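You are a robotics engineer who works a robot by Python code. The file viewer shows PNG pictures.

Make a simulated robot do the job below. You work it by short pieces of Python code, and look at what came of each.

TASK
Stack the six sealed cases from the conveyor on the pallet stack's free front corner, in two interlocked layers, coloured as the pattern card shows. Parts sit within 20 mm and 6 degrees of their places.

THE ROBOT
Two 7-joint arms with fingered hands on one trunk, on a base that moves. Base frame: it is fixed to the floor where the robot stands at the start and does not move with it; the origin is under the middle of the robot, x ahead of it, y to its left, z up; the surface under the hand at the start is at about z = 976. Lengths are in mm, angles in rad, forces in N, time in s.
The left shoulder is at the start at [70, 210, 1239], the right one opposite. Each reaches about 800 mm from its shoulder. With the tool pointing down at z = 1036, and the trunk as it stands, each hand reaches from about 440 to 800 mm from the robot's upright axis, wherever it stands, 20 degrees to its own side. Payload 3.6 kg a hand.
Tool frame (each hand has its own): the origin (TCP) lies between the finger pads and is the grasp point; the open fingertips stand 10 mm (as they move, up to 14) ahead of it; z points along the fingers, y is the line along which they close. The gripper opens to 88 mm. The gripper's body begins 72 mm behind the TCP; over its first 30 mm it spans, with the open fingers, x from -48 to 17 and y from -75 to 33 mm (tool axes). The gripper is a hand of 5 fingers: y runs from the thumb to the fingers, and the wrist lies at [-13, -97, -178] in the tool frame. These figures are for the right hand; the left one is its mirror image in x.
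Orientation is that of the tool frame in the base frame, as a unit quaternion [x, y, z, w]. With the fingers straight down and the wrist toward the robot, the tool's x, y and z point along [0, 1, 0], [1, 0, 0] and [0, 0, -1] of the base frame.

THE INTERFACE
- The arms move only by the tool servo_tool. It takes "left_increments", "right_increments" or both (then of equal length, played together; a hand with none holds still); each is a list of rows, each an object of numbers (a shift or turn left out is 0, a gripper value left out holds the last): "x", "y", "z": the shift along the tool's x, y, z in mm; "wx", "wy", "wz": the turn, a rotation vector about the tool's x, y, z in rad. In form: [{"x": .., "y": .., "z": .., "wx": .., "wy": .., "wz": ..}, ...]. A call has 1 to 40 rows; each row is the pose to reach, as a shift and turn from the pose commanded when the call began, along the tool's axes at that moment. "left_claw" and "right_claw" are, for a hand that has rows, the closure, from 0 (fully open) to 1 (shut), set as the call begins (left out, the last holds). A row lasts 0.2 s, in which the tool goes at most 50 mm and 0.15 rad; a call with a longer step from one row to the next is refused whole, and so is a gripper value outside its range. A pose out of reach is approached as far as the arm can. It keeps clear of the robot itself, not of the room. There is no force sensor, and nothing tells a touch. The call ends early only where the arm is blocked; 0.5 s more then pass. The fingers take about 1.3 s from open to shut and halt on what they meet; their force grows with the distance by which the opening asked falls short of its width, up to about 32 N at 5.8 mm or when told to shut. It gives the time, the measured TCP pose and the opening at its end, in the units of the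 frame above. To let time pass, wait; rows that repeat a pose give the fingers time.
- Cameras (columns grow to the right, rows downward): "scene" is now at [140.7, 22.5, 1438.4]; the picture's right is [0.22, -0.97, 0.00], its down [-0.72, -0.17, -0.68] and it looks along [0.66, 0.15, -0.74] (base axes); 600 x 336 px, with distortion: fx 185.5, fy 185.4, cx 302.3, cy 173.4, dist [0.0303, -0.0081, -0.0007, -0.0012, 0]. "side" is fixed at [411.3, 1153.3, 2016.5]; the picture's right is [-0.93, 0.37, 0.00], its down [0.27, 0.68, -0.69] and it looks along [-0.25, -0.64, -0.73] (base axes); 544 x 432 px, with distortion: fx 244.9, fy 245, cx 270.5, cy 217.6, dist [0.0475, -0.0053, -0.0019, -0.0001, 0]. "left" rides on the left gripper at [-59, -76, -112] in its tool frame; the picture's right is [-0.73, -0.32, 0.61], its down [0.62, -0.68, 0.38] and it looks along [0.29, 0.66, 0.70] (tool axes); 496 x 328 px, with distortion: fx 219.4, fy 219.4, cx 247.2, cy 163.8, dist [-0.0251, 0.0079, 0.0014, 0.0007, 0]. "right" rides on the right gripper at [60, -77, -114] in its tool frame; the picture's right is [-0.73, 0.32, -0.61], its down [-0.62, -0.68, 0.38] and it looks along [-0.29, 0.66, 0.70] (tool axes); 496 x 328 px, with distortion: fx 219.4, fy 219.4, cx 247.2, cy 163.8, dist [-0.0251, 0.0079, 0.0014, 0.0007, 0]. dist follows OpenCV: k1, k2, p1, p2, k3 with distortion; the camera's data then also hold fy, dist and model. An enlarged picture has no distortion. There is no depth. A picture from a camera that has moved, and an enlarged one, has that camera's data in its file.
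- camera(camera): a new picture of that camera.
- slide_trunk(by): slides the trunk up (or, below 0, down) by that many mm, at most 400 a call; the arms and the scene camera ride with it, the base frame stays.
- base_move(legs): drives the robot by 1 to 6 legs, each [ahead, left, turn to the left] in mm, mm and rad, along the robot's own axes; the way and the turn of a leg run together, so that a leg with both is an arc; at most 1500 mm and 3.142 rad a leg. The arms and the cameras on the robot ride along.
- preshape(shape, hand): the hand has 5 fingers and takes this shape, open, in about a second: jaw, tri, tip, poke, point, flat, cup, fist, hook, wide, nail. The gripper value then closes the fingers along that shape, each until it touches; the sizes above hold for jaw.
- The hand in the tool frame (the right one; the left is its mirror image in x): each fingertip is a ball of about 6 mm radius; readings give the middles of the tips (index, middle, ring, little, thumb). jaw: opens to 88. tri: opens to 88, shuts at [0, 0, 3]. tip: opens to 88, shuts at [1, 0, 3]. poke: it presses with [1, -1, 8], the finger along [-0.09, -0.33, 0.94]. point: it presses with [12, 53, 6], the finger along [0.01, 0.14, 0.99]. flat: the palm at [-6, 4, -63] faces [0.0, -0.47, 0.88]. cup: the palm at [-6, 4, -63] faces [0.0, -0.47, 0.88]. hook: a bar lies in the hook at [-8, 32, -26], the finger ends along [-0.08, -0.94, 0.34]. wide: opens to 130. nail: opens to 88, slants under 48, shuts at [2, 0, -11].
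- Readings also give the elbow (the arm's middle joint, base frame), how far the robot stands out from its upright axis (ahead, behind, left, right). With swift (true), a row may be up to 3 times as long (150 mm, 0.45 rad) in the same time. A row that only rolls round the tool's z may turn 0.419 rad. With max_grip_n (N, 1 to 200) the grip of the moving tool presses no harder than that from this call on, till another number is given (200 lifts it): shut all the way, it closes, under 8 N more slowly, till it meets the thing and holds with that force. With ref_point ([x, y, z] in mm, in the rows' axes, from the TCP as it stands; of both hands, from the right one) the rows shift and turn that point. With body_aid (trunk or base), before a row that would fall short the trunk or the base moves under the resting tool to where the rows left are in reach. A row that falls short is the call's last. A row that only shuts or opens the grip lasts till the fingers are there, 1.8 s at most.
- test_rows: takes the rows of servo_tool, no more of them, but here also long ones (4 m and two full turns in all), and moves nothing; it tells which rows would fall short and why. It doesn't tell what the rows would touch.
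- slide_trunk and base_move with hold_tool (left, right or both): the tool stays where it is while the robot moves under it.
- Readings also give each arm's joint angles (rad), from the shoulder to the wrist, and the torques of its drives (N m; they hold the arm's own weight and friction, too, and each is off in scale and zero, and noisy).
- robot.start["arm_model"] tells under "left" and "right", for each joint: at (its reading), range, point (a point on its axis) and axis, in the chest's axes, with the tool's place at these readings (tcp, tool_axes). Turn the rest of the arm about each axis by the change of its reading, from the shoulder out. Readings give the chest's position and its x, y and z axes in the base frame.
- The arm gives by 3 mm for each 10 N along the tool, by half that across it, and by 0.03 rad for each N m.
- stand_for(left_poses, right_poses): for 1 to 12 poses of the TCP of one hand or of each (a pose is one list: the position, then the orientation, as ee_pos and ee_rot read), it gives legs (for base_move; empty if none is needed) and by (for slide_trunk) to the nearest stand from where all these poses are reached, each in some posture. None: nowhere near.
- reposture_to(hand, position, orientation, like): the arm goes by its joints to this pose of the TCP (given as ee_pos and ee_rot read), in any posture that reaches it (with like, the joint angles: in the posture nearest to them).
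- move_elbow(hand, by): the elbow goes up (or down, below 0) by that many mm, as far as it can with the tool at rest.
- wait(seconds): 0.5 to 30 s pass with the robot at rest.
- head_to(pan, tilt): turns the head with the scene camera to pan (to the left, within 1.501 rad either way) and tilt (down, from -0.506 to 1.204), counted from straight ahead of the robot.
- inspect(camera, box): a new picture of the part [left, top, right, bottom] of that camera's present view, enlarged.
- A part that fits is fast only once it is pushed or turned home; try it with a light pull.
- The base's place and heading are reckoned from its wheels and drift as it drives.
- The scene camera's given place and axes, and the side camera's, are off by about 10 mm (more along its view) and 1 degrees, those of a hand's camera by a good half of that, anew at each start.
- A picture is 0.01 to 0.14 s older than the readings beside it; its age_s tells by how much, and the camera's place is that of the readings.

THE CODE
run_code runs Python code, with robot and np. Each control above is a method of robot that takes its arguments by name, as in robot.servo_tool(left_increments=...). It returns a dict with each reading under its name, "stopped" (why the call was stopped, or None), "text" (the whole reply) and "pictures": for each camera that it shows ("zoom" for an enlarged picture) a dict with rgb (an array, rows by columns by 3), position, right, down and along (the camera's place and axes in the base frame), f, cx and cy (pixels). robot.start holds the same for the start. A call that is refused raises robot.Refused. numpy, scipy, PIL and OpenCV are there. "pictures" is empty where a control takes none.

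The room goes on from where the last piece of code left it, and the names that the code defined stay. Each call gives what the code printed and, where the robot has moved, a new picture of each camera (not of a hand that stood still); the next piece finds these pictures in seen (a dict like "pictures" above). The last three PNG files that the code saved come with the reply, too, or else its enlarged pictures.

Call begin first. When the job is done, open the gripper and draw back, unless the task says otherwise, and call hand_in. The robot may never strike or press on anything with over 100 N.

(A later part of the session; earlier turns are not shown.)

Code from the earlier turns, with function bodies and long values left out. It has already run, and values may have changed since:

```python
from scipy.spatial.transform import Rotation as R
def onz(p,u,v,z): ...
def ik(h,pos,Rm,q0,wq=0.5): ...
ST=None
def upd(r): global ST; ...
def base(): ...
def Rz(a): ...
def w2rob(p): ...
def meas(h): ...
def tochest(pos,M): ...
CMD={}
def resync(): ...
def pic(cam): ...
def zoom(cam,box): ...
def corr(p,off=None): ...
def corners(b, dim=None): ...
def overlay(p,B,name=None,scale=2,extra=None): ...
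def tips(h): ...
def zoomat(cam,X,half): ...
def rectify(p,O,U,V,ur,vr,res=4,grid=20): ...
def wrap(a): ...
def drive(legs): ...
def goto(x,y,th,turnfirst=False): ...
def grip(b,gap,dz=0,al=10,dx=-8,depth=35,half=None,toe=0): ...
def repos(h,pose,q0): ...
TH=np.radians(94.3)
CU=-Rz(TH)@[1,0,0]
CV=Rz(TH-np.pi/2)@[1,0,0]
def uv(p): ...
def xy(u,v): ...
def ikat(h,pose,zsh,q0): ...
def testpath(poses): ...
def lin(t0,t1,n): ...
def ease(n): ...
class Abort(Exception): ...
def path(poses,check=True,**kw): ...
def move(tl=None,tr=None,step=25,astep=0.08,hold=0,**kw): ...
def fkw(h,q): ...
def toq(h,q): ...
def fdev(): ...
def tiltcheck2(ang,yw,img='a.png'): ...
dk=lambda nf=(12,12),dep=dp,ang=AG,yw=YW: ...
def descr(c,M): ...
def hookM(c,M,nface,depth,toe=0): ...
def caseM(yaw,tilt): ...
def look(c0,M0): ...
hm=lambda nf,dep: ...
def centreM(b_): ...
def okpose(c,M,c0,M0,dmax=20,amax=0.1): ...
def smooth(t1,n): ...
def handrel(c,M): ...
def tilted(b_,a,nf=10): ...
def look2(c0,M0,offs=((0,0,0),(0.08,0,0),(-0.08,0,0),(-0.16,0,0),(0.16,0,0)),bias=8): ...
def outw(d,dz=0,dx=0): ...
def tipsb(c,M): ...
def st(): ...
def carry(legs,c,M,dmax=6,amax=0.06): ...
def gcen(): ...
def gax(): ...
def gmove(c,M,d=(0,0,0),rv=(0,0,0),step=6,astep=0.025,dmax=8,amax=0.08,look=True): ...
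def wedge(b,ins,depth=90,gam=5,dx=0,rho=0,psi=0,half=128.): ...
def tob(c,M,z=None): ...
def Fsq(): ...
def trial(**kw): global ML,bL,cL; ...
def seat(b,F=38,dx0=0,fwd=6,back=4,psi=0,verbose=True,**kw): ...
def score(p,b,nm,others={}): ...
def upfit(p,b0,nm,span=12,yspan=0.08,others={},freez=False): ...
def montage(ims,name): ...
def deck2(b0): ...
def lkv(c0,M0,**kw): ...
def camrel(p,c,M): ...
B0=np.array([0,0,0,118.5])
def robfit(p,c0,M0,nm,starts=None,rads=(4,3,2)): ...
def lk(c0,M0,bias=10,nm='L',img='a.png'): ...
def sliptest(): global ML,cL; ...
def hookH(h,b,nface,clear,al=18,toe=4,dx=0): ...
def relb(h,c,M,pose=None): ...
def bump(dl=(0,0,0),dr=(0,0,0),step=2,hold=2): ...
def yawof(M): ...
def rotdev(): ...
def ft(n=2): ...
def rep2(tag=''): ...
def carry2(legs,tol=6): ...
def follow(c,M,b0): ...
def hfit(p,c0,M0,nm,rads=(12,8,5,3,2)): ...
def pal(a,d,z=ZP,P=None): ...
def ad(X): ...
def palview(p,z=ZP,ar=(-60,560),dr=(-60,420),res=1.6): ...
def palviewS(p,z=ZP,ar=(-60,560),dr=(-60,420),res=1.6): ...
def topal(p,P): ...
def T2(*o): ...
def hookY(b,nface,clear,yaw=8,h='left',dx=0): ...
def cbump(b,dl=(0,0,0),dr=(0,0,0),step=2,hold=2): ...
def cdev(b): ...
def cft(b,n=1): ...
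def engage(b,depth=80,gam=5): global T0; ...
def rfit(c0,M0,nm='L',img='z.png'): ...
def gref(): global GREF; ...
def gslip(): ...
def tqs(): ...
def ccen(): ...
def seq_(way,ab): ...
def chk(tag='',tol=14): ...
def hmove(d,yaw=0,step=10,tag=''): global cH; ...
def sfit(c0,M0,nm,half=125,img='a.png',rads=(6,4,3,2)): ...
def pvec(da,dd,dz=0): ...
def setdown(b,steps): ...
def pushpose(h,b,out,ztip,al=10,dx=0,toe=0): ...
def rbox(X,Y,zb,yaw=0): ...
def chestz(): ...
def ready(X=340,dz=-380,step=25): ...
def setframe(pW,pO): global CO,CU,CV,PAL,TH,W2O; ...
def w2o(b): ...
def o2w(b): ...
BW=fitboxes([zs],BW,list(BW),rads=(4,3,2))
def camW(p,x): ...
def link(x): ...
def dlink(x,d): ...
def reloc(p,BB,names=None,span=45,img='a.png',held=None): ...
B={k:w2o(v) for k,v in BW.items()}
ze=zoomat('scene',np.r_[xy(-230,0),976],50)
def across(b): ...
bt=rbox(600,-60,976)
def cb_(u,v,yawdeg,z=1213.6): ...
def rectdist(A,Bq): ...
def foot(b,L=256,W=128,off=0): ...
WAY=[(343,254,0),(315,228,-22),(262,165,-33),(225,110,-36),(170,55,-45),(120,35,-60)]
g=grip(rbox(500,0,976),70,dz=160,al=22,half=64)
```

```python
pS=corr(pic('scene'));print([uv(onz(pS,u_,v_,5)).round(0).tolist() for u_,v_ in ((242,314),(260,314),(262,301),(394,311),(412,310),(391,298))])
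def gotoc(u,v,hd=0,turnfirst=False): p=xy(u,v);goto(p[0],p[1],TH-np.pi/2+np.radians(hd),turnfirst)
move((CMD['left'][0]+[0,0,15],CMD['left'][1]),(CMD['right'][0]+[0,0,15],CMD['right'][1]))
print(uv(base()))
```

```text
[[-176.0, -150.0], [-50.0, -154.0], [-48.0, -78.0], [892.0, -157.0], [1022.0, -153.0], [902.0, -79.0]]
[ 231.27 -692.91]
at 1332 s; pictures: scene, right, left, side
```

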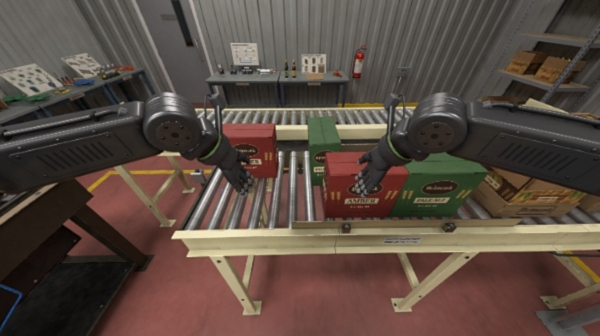

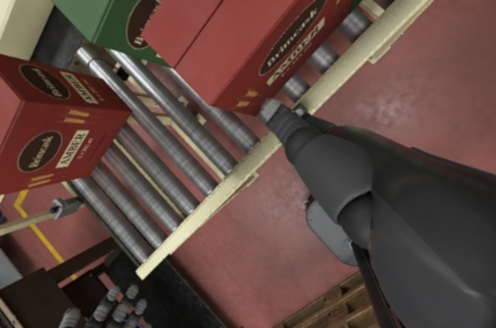

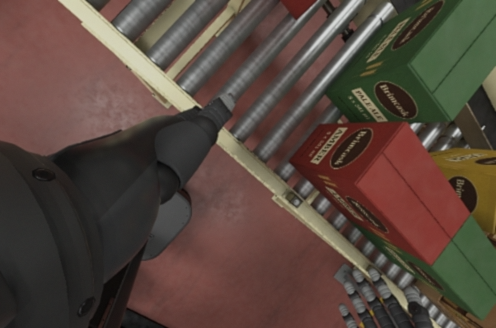

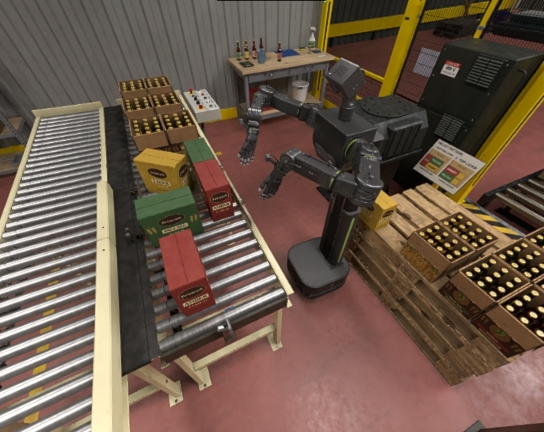

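```python
Rb=Rz(base()[2]);move((CMD['left'][0]+Rb@[-40,170,0],CMD['left'][1]),(CMD['right'][0]+Rb@[-40,-170,0],CMD['right'][1]))
gotoc(265,-352,0,True)
upd(robot.head_to(pan=0.,tilt=0.75));resync()
ps_=pic('scene');reloc(ps_,BW,span=20);B={k:w2o(v) for k,v in BW.items()};print(uv(base()))
bA=B['A2'];b1=bA.copy();b1[:2]-=CU[:2]*72
ps=[[None,grip(bA,25,dz=165,al=22,dx=-15)[1]],[None,grip(bA,25,al=22,dx=-15)[1]],[None,grip(b1,-4,al=22,dx=-15)[1]]]
print(testpath(ps))
```

```text
base [-41.6 233.3] 10.6
reloc (176, 240) [ 2.  -1.1  0.9]
[ 266.58 -356.4 ]
every row is in reach
at 1339 s; pictures: scene, right, left, side, a.png
```

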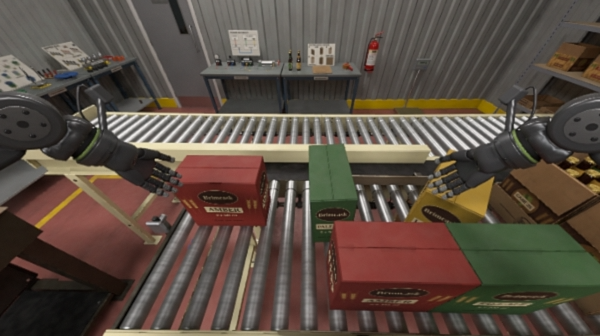

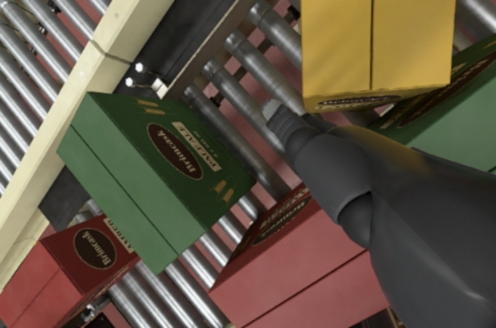

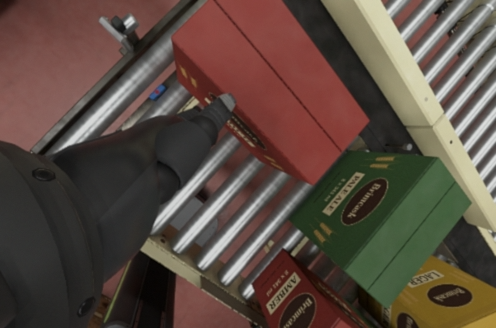

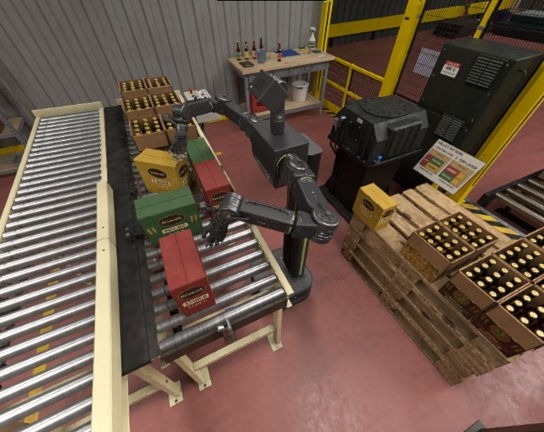

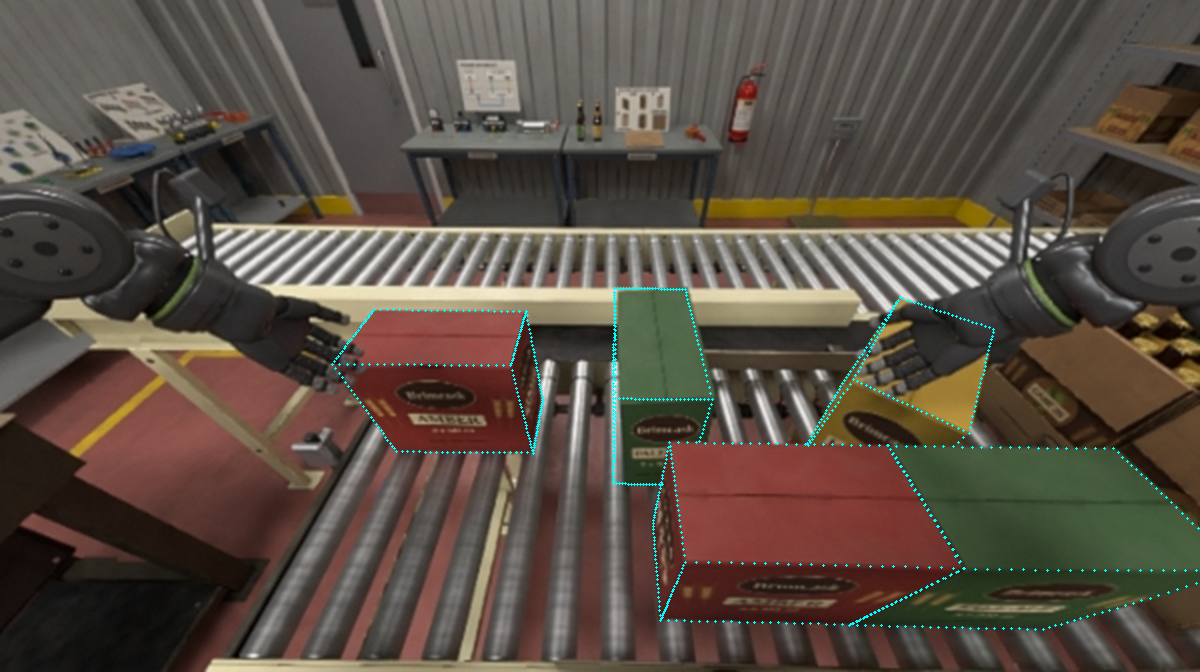

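```python
move(None,ps[0][1],step=30,hold=1);move(None,ps[1][1],step=18,hold=1)
move(None,ps[2][1],step=6,hold=2);print(fdev())
move(None,grip(b1,20,al=22,dx=-15)[1],step=10);move(None,grip(b1,20,dz=165,al=22,dx=-15)[1],step=25)
def sidefit(names,img='z.png',span=12):
    zs=zoom('side',[110,130,300,350]);zs['rs']=1.5
    for nm in names:
        b,sc=upfit(zs,BW[nm],nm,span=span,others={k:v for k,v in BW.items() if k!=nm});BW[nm]=b;B[nm]=w2o(b);print(nm,sc,uv(B[nm]).round(0),np.degrees(wrap(B[nm][2]-TH)).round(1))
    overlay(zs,BW,img,1.4)
BW['A2']=o2w(b1);sidefit(['A2'])
bx=across(B['P2']);k=dict(al=22,dx=-20,half=64)
move(*grip(bx,14,dz=160,**k),step=30,hold=1);move(*grip(bx,14,**k),step=18,hold=2);print(fdev(),ST['left_joint angles'],ST['right_joint angles'])
```

```text
[[1.0, 3.0, -2.0], [-13.0, 23.0, -6.0]]
A2 (89, 105) [-70. 252.] 0.1
[[0.0, 0.0, -2.0], [-1.0, 4.0, -7.0]] [1.513, 0.401, -1.777, 1.466, 1.4, -0.777, 2.627] [1.33, 0.77, -1.504, 1.581, 1.447, -0.895, 2.281]
at 1360 s; pictures: scene, right, left, side, z.png
```

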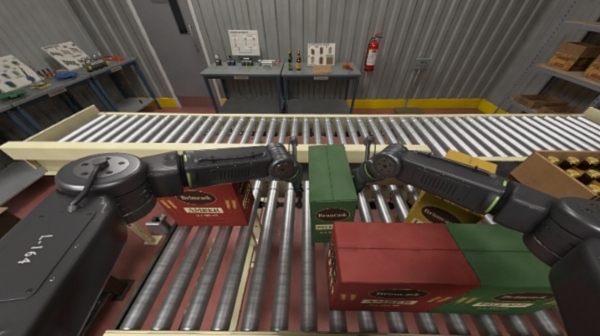

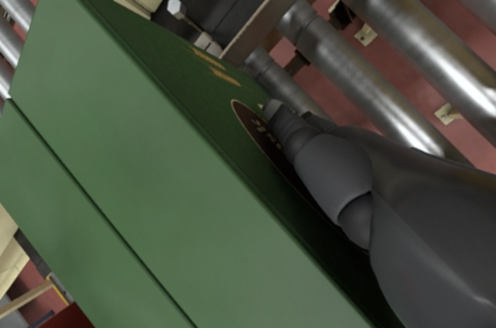

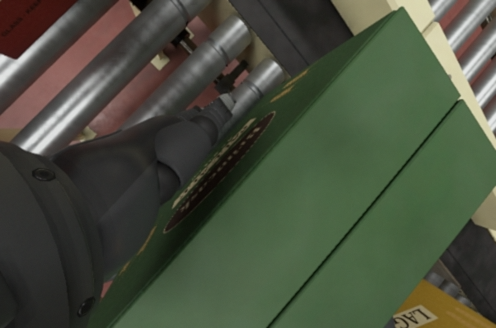

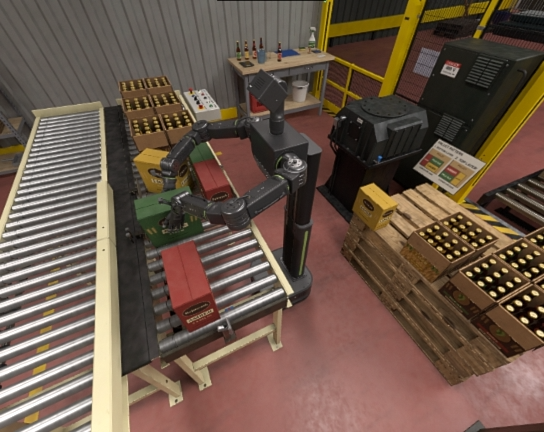

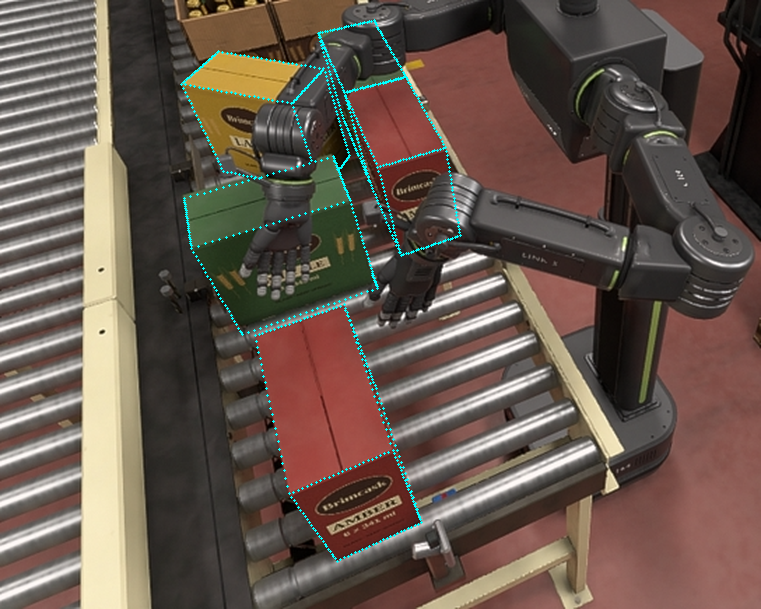

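```python
def waypath(WAY,step=7,astep=2.0):
    out=[]
    for w0,w1 in zip(WAY[:-1],WAY[1:]):
        w0,w1=np.array(w0,float),np.array(w1,float);n=int(max(np.linalg.norm(w1[:2]-w0[:2])/step,abs(w1[2]-w0[2])/astep,1))
        out+=[w0+(w1-w0)*(i+1)/n for i in range(n)]
    return out
u0,v0=uv(bx);WAY=[(u0,v0,0),(310,228,-22),(245,180,-30),(200,115,-35),(150,60,-48),(110,40,-58)]
for w in WAY:
    b=cb_(*w);print(w,[(round(rectdist(foot(b,128,256),foot(B[k_]))),round(rectdist(foot(b,128+2*55,130,-10),foot(B[k_])))) for k_ in ('A1','A2')])
print(testpath([grip(cb_(*w),-10,**k) for w in waypath(WAY,20,6)]))
move(*grip(bx,-10,**k),step=5,hold=2);print(fdev())
path([grip(cb_(*w),-10,dz=4,**k) for w in waypath(WAY[:3])]+[grip(cb_(*WAY[2]),-10,dz=4,**k)]*2);print(fdev())
b=cb_(*WAY[2]);BW['P2']=o2w(np.r_[b[:2],b[2]-np.pi/2,b[3]]);sidefit(['P2'])
```

```text
(np.float64(343.22265584041355), np.float64(253.55045117250071), 0) [(66, 119), (221, 166)]
(310, 228, -22) [(29, 55), (154, 113)]
(245, 180, -30) [(81, 26), (102, 47)]
(200, 115, -35) [(85, 30), (94, 39)]
(150, 60, -48) [(65, 72), (93, 38)]
(110, 40, -58) [(90, 123), (89, 34)]
right hand would fall short: row 5, 6, 7, 8, 9, 10, 11, 12, 13, 14, 15 (row 5: joint 6, 7 at its end (1 is at the shoulder); short by 11.0 mm and 0.017 rad; another posture of the arm reaches the last pose; with body_aid the robot looks for a place from which the rows are in reach)
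[[-0.0, -13.0, -7.0], [-5.0, 41.0, -3.0]]
Traceback (most recent call last):
  File "code159", line 12, in <module>
    path([grip(cb_(*w),-10,dz=4,**k) for w in waypath(WAY[:3])]+[grip(cb_(*WAY[2]),-10,dz=4,**k)]*2);print(fdev())
    ~~~~^^^^^^^^^^^^^^^^^^^^^^^^^^^^^^^^^^^^^^^^^^^^^^^^^^^^^^^^^^^^^^^^^^^^^^^^^^^^^^^^^^^^^^^^^^^^
  File "code67", line 14, in path
    if not tx.startswith('every row is in reach'): raise Abort('not moved: '+tx.split('\nleft fingertips')[0][:600])
                                                   ^^^^^^^^^^^^^^^^^^^^^^^^^^^^^^^^^^^^^^^^^^^^^^^^^^^^^^^^^^^^^^^^^
Abort: not moved: right hand would fall short: row 16, 17, 18, 19, 20, 21, 22, 23, 24 (row 16: joint 6, 7 at its end (1 is at the shoulder); short by 9.0 mm and 0.017 rad; another posture of the arm reaches the last pose; with body_aid the robot looks for a place from which the rows are in reach)
at 1362 s; pictures: scene, right, left, side
```

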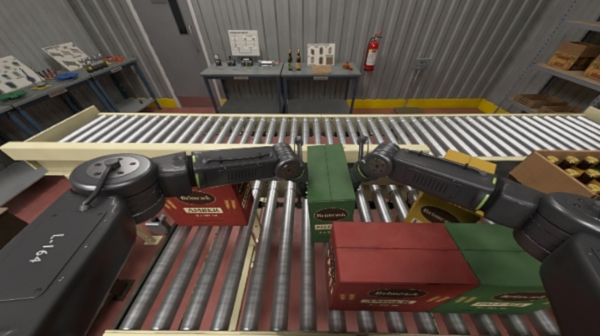

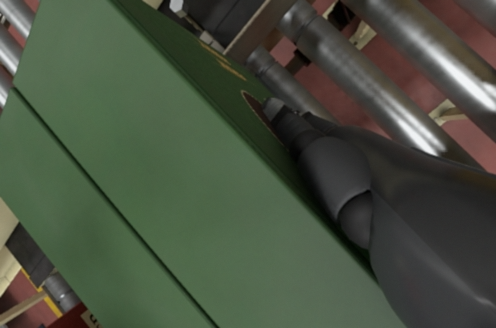

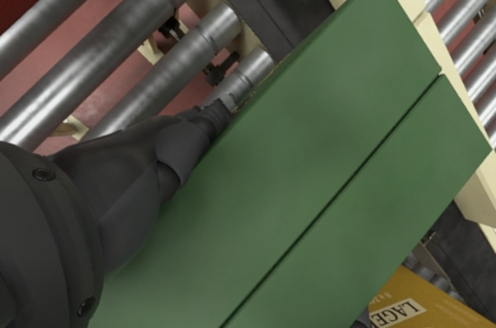

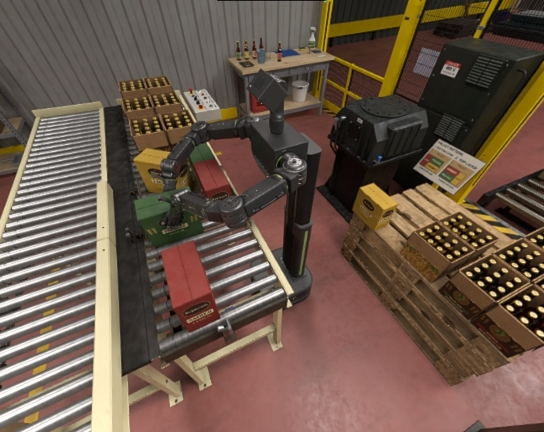

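```python
def dragway(WAY,sq=-9,dz=4,**k):
    ps=[grip(cb_(*w),sq,dz=dz,**k) for w in waypath(WAY)];path(ps+[ps[-1]]*2);print(WAY[-1],fdev(),np.round(ST['left_joint angles'][4:],2),np.round(ST['right_joint angles'][4:],2))
def holdto(u,v,hd):
    p=xy(u,v);b=base();d=Rz(-b[2])@[p[0]-b[0],p[1]-b[1],0];dth=wrap(TH-np.pi/2+np.radians(hd)-b[2]);om={h:meas(h) for h in CMD}
    d=Rz(-dth/2)@d
    upd(robot.base_move(legs=[[float(d[0]),float(d[1]),float(dth)]],hold_tool='both'));print(ST['stopped'],uv(base()).round(0),np.degrees(wrap(base()[2]-TH+np.pi/2)).round(1),[(meas(h)[0]-om[h][0]).round(1).tolist() for h in CMD],fdev())
dragway([WAY[0],(315,232,-19)],**k)
b=cb_(315,232,-19);BW['P2']=o2w(np.r_[b[:2],b[2]-np.pi/2,b[3]]);sidefit(['P2'])
```

```text
STOPPED: stopped in row 9 (right hand): the arm was blocked; the commanded pose is now the measured one
Traceback (most recent call last):
  File "code160", line 7, in <module>
    dragway([WAY[0],(315,232,-19)],**k)
    ~~~~~~~^^^^^^^^^^^^^^^^^^^^^^^^^^^^
  File "code160", line 2, in dragway
    ps=[grip(cb_(*w),sq,dz=dz,**k) for w in waypath(WAY)];path(ps+[ps[-1]]*2);print(WAY[-1],fdev(),np.round(ST['left_joint angles'][4:],2),np.round(ST['right_joint angles'][4:],2))
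                                                          ~~~~^^^^^^^^^^^^^^^
  File "code67", line 19, in path
    resync();raise Abort('ended early: '+str(out['stopped'])+' | '+' '.join(l for l in out['text'].split('\n') if 'short' in l))
             ^^^^^^^^^^^^^^^^^^^^^^^^^^^^^^^^^^^^^^^^^^^^^^^^^^^^^^^^^^^^^^^^^^^^^^^^^^^^^^^^^^^^^^^^^^^^^^^^^^^^^^^^^^^^^^^^^^^
Abort: ended early: stopped in row 9 (right hand): the arm was blocked; the commanded pose is now the measured one |
at 1364 s; pictures: scene, right, left, side
```

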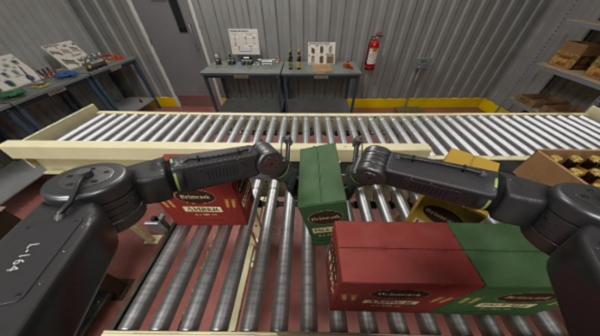

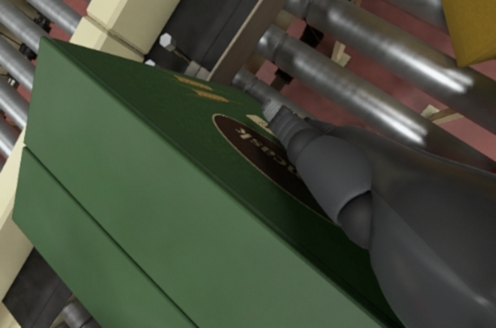

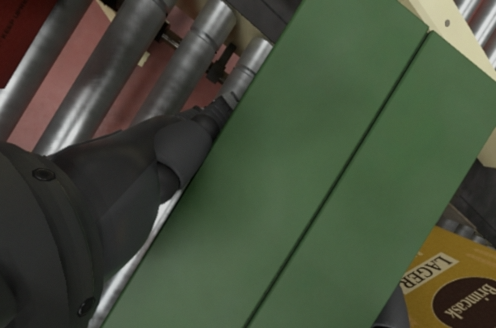

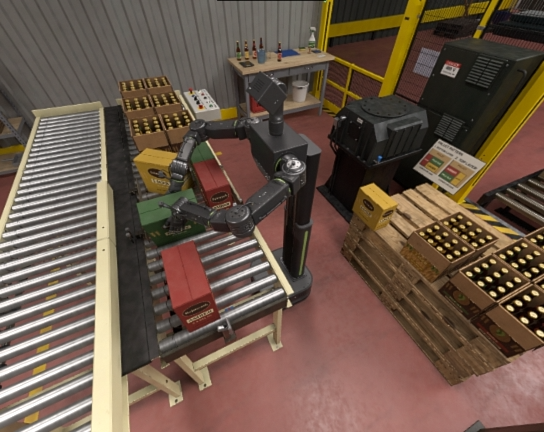

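```python
def sidefit6(c0,M0,nm,img='a.png',half=50,starts=None,rads=(6,4,3,2)):
    cW=o2w(np.r_[c0[:2],0]);cW=np.r_[cW[:2],c0[2]];MW=Rz(-W2O[2])@M0
    z=zoomat('side',cW,half);z['rs']=2.;c,M,sc=robfit(z,cW,MW,nm,starts=starts,rads=rads);overlay(camrel(z,c,M),{nm:B0},img,1.5)
    c=np.r_[w2o(np.r_[c[:2],0])[:2],c[2]];M=Rz(W2O[2])@M;return c,M,sc
def cdesc(c,M): return 'uv',uv(c).round(0),'z',c[2].round(0),'up(u,v)',np.degrees(np.arcsin([M[:,2]@CU,M[:,2]@CV])).round(1),'yaw',np.degrees(wrap(np.arctan2(M[1,0],M[0,0])-TH)).round(1)
b=cb_(333,245,-8);c0,M0=centreM(np.r_[b[:2],b[2]-np.pi/2,b[3]])
st_=[(0,0,0,a) for a in (0,0.08,-0.08,0.16,-0.16)]
cP,MP,sc=sidefit6(c0,M0,'P',starts=st_);print(sc,*cdesc(cP,MP))
z=zoomat('scene',cP,70);z['rs']=2;c,M,sc=robfit(z,cP,MP,'P',starts=st_,rads=(6,4,3,2));overlay(camrel(z,c,M),{'P':B0},'z.png',1.5);print(sc,*cdesc(c,M))
print(relb('left',c,M),relb('right',c,M),ST['right_joint torques'],ST['left_joint torques'],ST['right_joint angles'])
```

```text
(60, 68) uv [341. 243.] z 1094.0 up(u,v) [-13.5   0.2] yaw -90.7
(40, 59) uv [347. 245.] z 1095.0 up(u,v) [-15.1  -0.5] yaw -90.8
[[30, 86, 147], [15, 88, 132], [-4, 95, 134], [-29, 98, 148], [41, 74, 192]] [[18, -70, 126], [6, -66, 109], [-12, -63, 110], [-38, -65, 121], [26, -85, 169]] [11.54, -12.27, 7.23, 10.18, 3.28, 4.24, 0.91] [19.58, -7.65, 11.38, 2.54, 0.12, 2.38, -0.48] [1.424, 0.724, -1.606, 1.777, 1.077, -1.023, 2.806]
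at 1364 s; pictures: a.png, z.png
```

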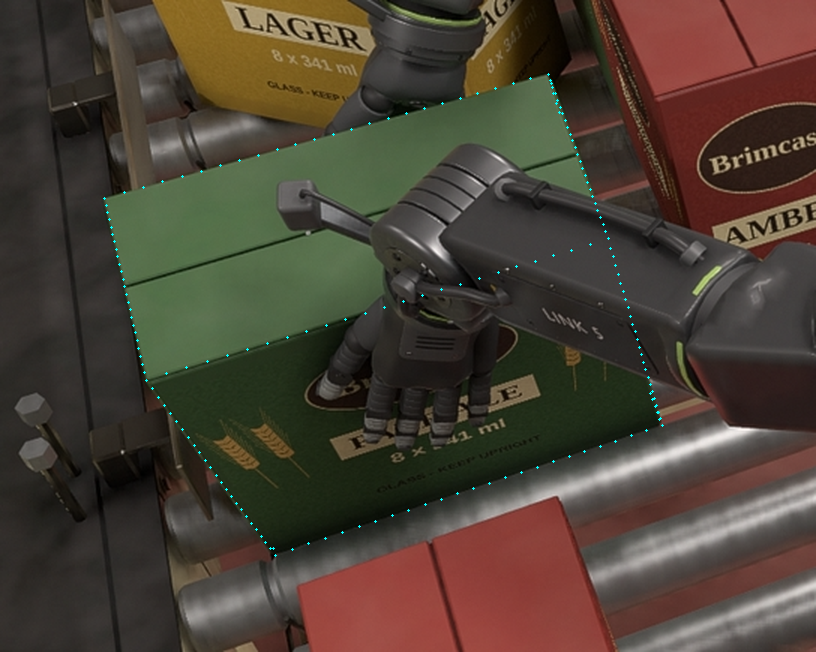

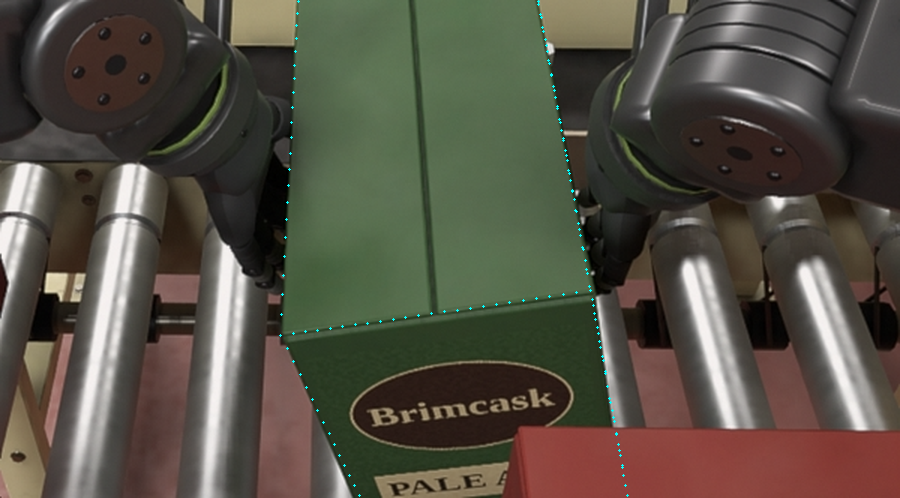

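```python
def gripM(c,M,gap,dz=0,**k):
    return [(c+M@p+[0,0,dz],M@Mh) for p,Mh in grip(np.array([0,0,np.pi/2,118.5]),gap,**k)]
def poseP(ub,v,tilt,yaw=0,zb=976.):
    """bottom centre at (ub,v,zb); tilt of the top toward +u"""
    M=R.from_rotvec(CV*np.radians(tilt)).as_matrix()@Rz(TH-np.pi/2+np.radians(yaw));return np.r_[xy(ub,v),zb]+M[:,2]*118.5,M
c1,M1=poseP(373,244,-14.3,-0.7,979.5);print(*cdesc(c1,M1))
g=gripM(c1,M1,1,**k);print(testpath(lin([CMD['left'],CMD['right']],g,6)+[gripM(*poseP(370,244,0),-8,**k),gripM(*poseP(370,240,0,-18),-8,**k)]))
move(*g,step=3,astep=0.03,hold=2);print(fdev())
move(*gripM(c1,M1,-6,**k),step=2,hold=2);print(fdev())
cP,MP,sc=sidefit6(c1,M1,'P',starts=st_);print(sc,*cdesc(cP,MP))
```

```text
uv [344. 244.] z 1094.0 up(u,v) [-14.3  -0. ] yaw -90.7
every row is in reach
[[-3.0, -6.0, -9.0], [8.0, -11.0, -1.0]]
[[-6.0, -13.0, -5.0], [1.0, 6.0, -7.0]]
(61, 68) uv [340. 243.] z 1094.0 up(u,v) [-13.9   0.1] yaw -90.5
at 1370 s; pictures: scene, right, left, side, a.png
```

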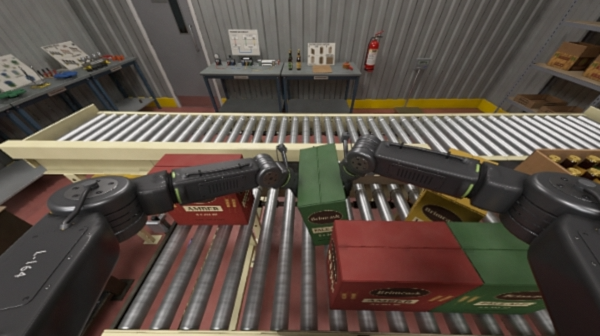

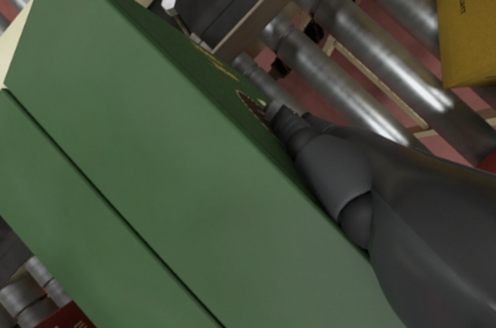

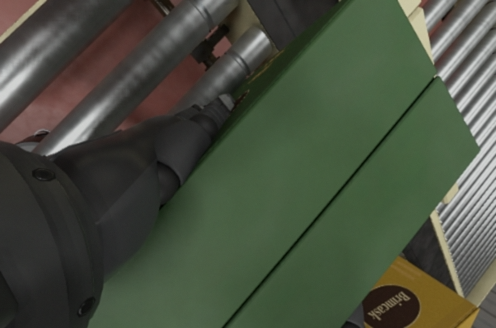

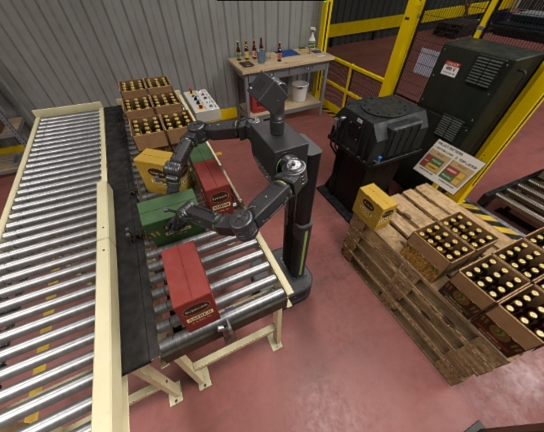

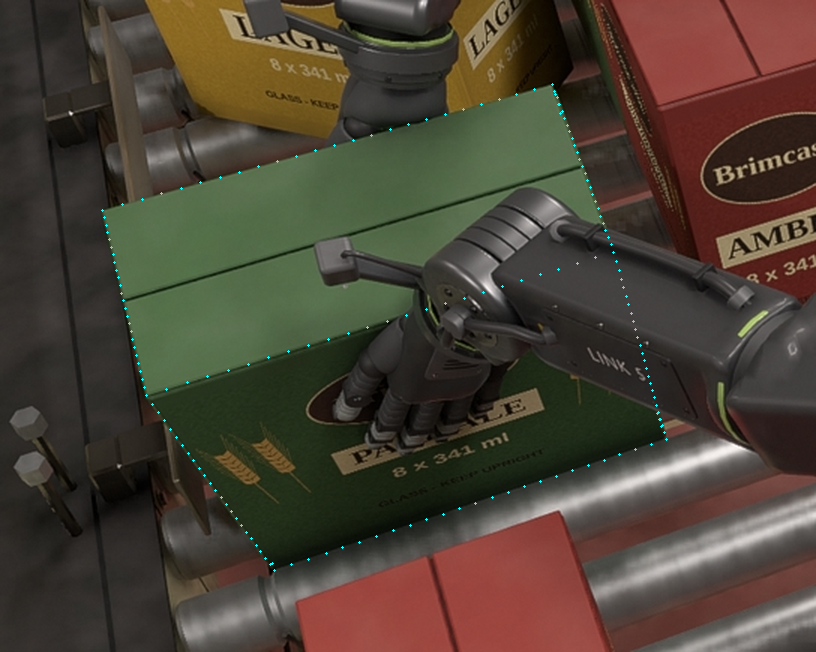

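```python
move(*gripM(c1,M1,-10,**k),step=2,hold=1);print(fdev())
def rollto(a0,a1,n,sq=-10):
    a0,a1=np.array(a0,float),np.array(a1,float)
    path([gripM(*poseP(*(a0+(a1-a0)*s)[:5]),sq,dz=(a0+(a1-a0)*s)[5],**k) for s in ease(n)]);c,M=poseP(*a1[:5])
    c,M,sc=sidefit6(c,M,'P',starts=st_);print(fdev(),sc,*cdesc(c,M));return c,M
A0=(373,244,-14.3,-0.7,979.5,0);A1_=(372,244,-6,-0.7,977,6);A2_=(370,244,1,-0.7,976,10)
cP,MP=rollto(A0,A1_,8)
if np.degrees(np.arcsin(MP[:,2]@CU))>-11: cP,MP=rollto(A1_,A2_,8)
```

```text
[[-6.0, -22.0, -4.0], [0.0, 19.0, -6.0]]
[[-6.0, -20.0, 4.0], [-0.0, 22.0, 9.0]] (62, 72) uv [355. 242.] z 1096.0 up(u,v) [-4.1  0.3] yaw -91.3
[[-9.0, -17.0, 9.0], [2.0, 24.0, 16.0]] (56, 62) uv [370. 242.] z 1095.0 up(u,v) [2.8 0.6] yaw -92.2
at 1381 s; pictures: scene, right, left, side, a.png
```

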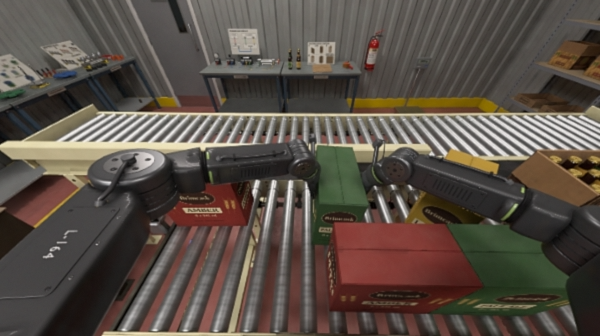

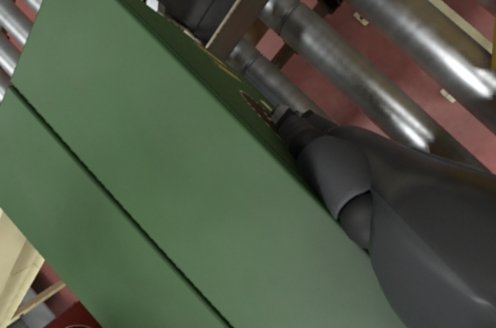

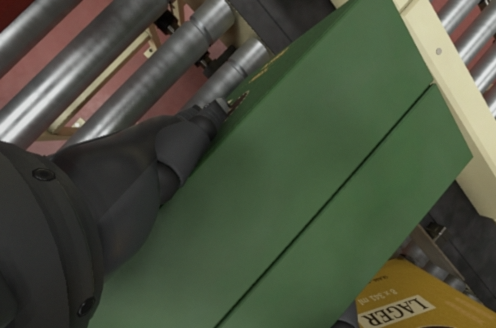

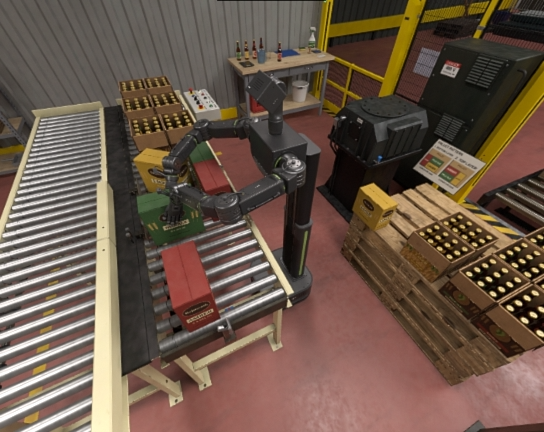

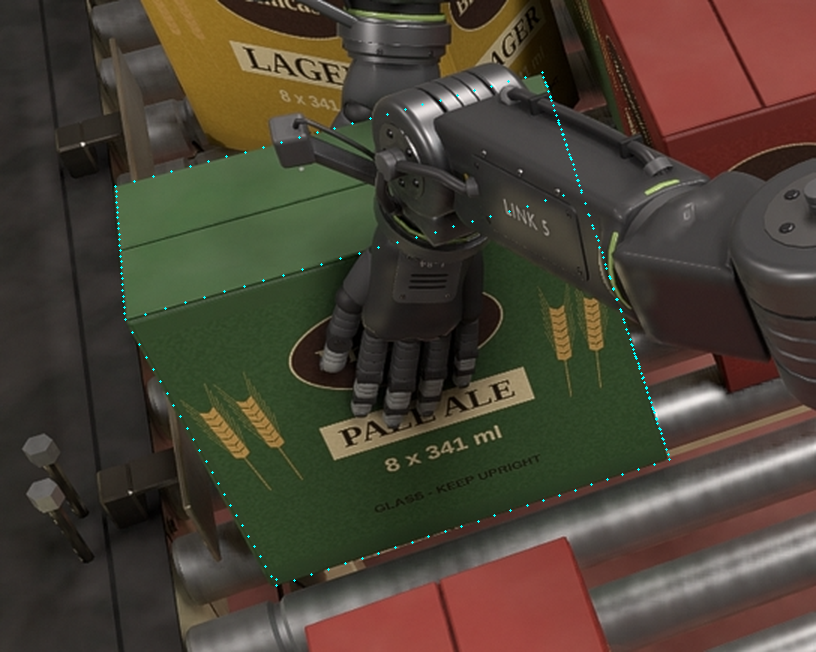

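```python
A3_=(367,237,-0.5,-10,976,10);A4_=(365,230,-0.5,-20,976,10)
cP,MP=rollto(A2_,A3_,10,sq=-11)
print(np.round(ST['right_joint angles'],2))
if np.degrees(wrap(np.arctan2(MP[1,0],MP[0,0])-TH))<-95: cP,MP=rollto(A3_,A4_,10,sq=-11)
print(np.round(ST['right_joint angles'],2))
```

```text
[[-15.0, -25.0, 10.0], [2.0, 21.0, 12.0]] (54, 69) uv [364. 238.] z 1094.0 up(u,v) [0.5 0.2] yaw -99.1
[ 1.33  0.84 -1.51  1.78  1.25 -0.92  2.68]
[[-19.0, -22.0, 7.0], [4.0, 24.0, 12.0]] (58, 69) uv [362. 231.] z 1094.0 up(u,v) [0.3 0.2] yaw -108.4
[ 1.28  0.83 -1.47  1.88  1.06 -1.02  2.99]
at 1387 s; pictures: scene, right, left, side, a.png
```

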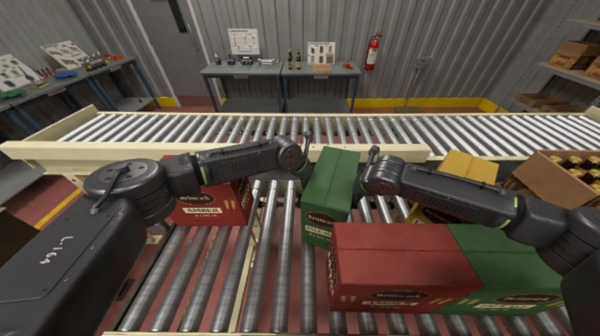

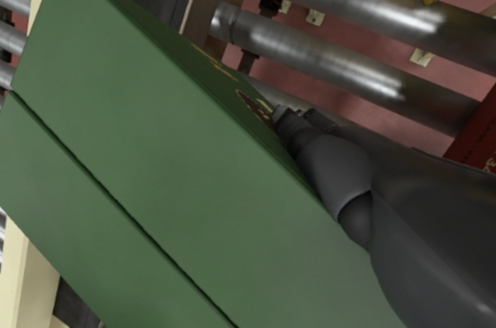

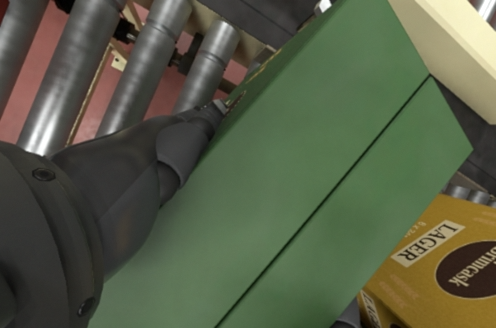

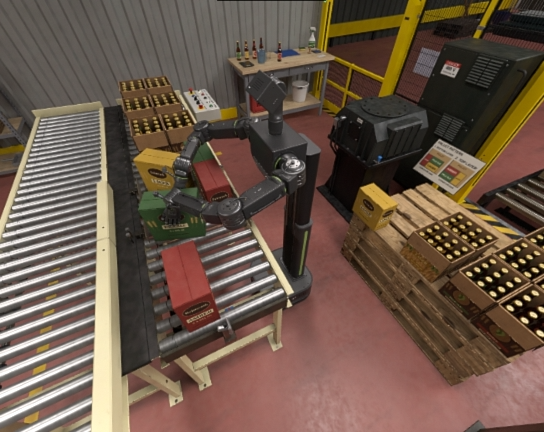

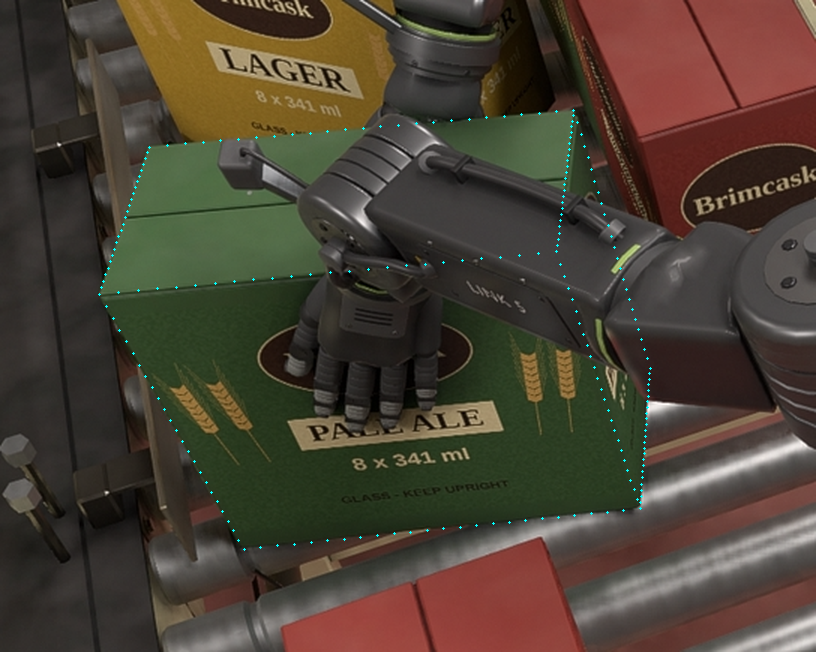

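```python
c,M=poseP(364,231,0,-18.5)
move(*gripM(c,M,-2,dz=3,**k),step=2,hold=1);move(*gripM(c,M,14,**k),step=5,hold=2)
BW['P2']=o2w(tob(c,M,1213.6));sidefit(['P2']);resync()
g=gripM(c,M,14,dz=175,**k);print(testpath(lin([CMD['left'],CMD['right']],g,7)))
c2,M2=poseP(364,231,0,-10);g2=gripM(c2,M2,30,dz=175,**k)
try: move(*g,step=25)
except Abort as e:
    print(e);g1=gripM(*poseP(364,231,0,-14),22,dz=20,**k);move(*g1,step=8);move(*g2,step=25)
Rb=Rz(base()[2]);move((CMD['left'][0]+Rb@[-90,230,10],CMD['left'][1]),(CMD['right'][0]+Rb@[-30,-130,10],Rz(0.25)@CMD['right'][1]),step=25)
def flip(h):
    q=np.array(ST[h+'_joint angles']);s=np.sign(q[5]);p0=meas(h);q1=q.copy();q1[5]=0.08*s;q2=q1.copy();q2[5]*=-1;q2[4]-=np.pi*np.sign(q[4]);q2[6]-=np.pi*np.sign(q[6]);q3=q2.copy();q3[5]=-q[5]
    return q1,q2,q3
for q in flip('right'): print(q.round(2),w2rob(fkw('right',q)[0]).round(0))
print(w2rob(CMD['left'][0]))
```

```text
P2 (64, 76) [362. 231.] -108.3
every row is in reach
[ 1.58  1.19 -1.29  1.77  1.76 -0.08  2.14] [ 610. -239. 1562.]
[ 1.58  1.19 -1.29  1.77 -1.38  0.08 -1.  ] [ 610. -239. 1562.]
[ 1.58  1.19 -1.29  1.77 -1.38  1.29 -1.  ] [ 543. -252. 1342.]
[ 502.25  162.82 1341.  ]
at 1396 s; pictures: scene, right, left, side, z.png
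```

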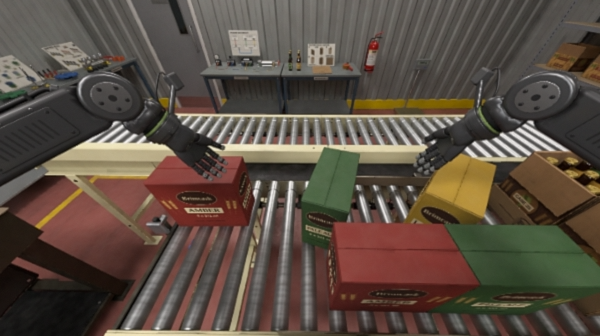

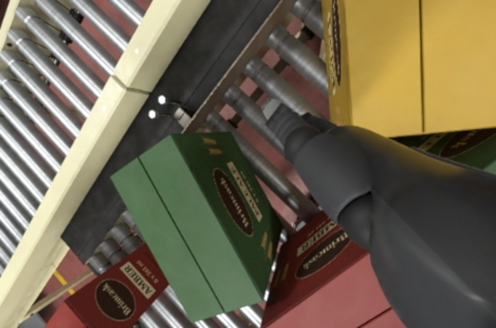

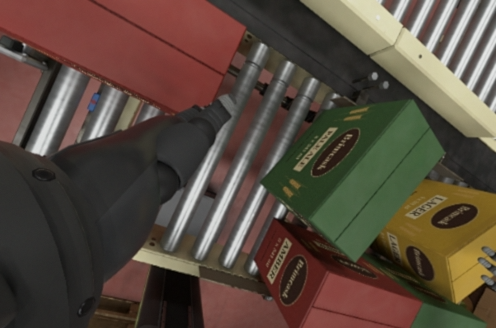

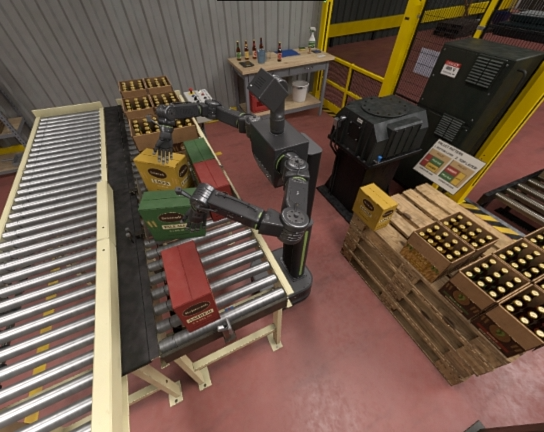

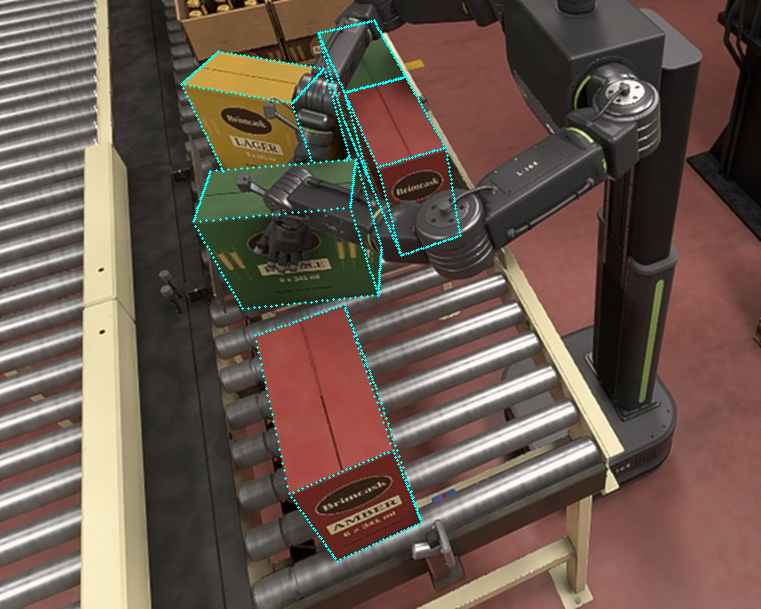

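```python
for q in flip('right'): toq('right',q)
gotoc(255,-372,-18,True)
upd(robot.head_to(pan=0.2,tilt=0.75));resync()
reloc(pic('scene'),BW,span=20);B={k_:w2o(v) for k_,v in BW.items()}
bx=across(B['P2']);u0,v0=uv(bx);y0=np.degrees(wrap(bx[2]-TH))
WAY=[(u0,v0,y0),(355,222,-34),(300,208,-38),(245,175,-40),(195,115,-42),(150,62,-50),(110,40,-58)]
for w in WAY:
    b=cb_(*w);print(np.round(w),[(round(rectdist(foot(b,128,256),foot(B[k_]))),round(rectdist(foot(b,128+2*55,130,-10),foot(B[k_])))) for k_ in ('A1','A2','L2')])
print(testpath([grip(bx,14,dz=165,**k),grip(bx,14,**k)]+[grip(cb_(*w),-10,**k) for w in waypath(WAY,20,6)]))
```

```text
right [1.604, 1.199, -1.311, 1.775, 1.791, -0.087, 2.128] [ 611. -240. 1565.]
right [1.571, 1.201, -1.278, 1.777, -1.365, 0.087, -1.009] [ 612. -241. 1561.]
right [1.674, 1.204, -1.408, 1.775, -1.34, 1.264, -1.011] [ 543. -252. 1339.]
base [-58.1 239.3] -7.45
reloc (242, 278) [0.1 0.2 0.4]
[362. 231. -18.] [(30, 63), (211, 167), (191, 136)]
[355 222 -34] [(21, 34), (172, 156), (179, 124)]
[300 208 -38] [(61, 16), (114, 102), (206, 151)]
[245 175 -40] [(85, 30), (88, 47), (222, 172)]
[195 115 -42] [(83, 28), (87, 32), (213, 256)]
[150  62 -50] [(62, 74), (92, 37), (287, 360)]
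[110  40 -58] [(90, 123), (89, 34), (359, 432)]
right hand would fall short: row 16, 17 (row 16: joint 2, 6 at its end (1 is at the shoulder); short by 9.0 mm and 0.035 rad; no clear posture reaches the last pose from here; it does with the base 0.0 mm ahead and 100.0 to the left; it does with the tool turned by [0.035, 0.14, 0.209] rad about the base axes; with body_aid the robot looks for a place from which the rows are in reach)
at 1406 s; pictures: scene, right, left, side, a.png
```

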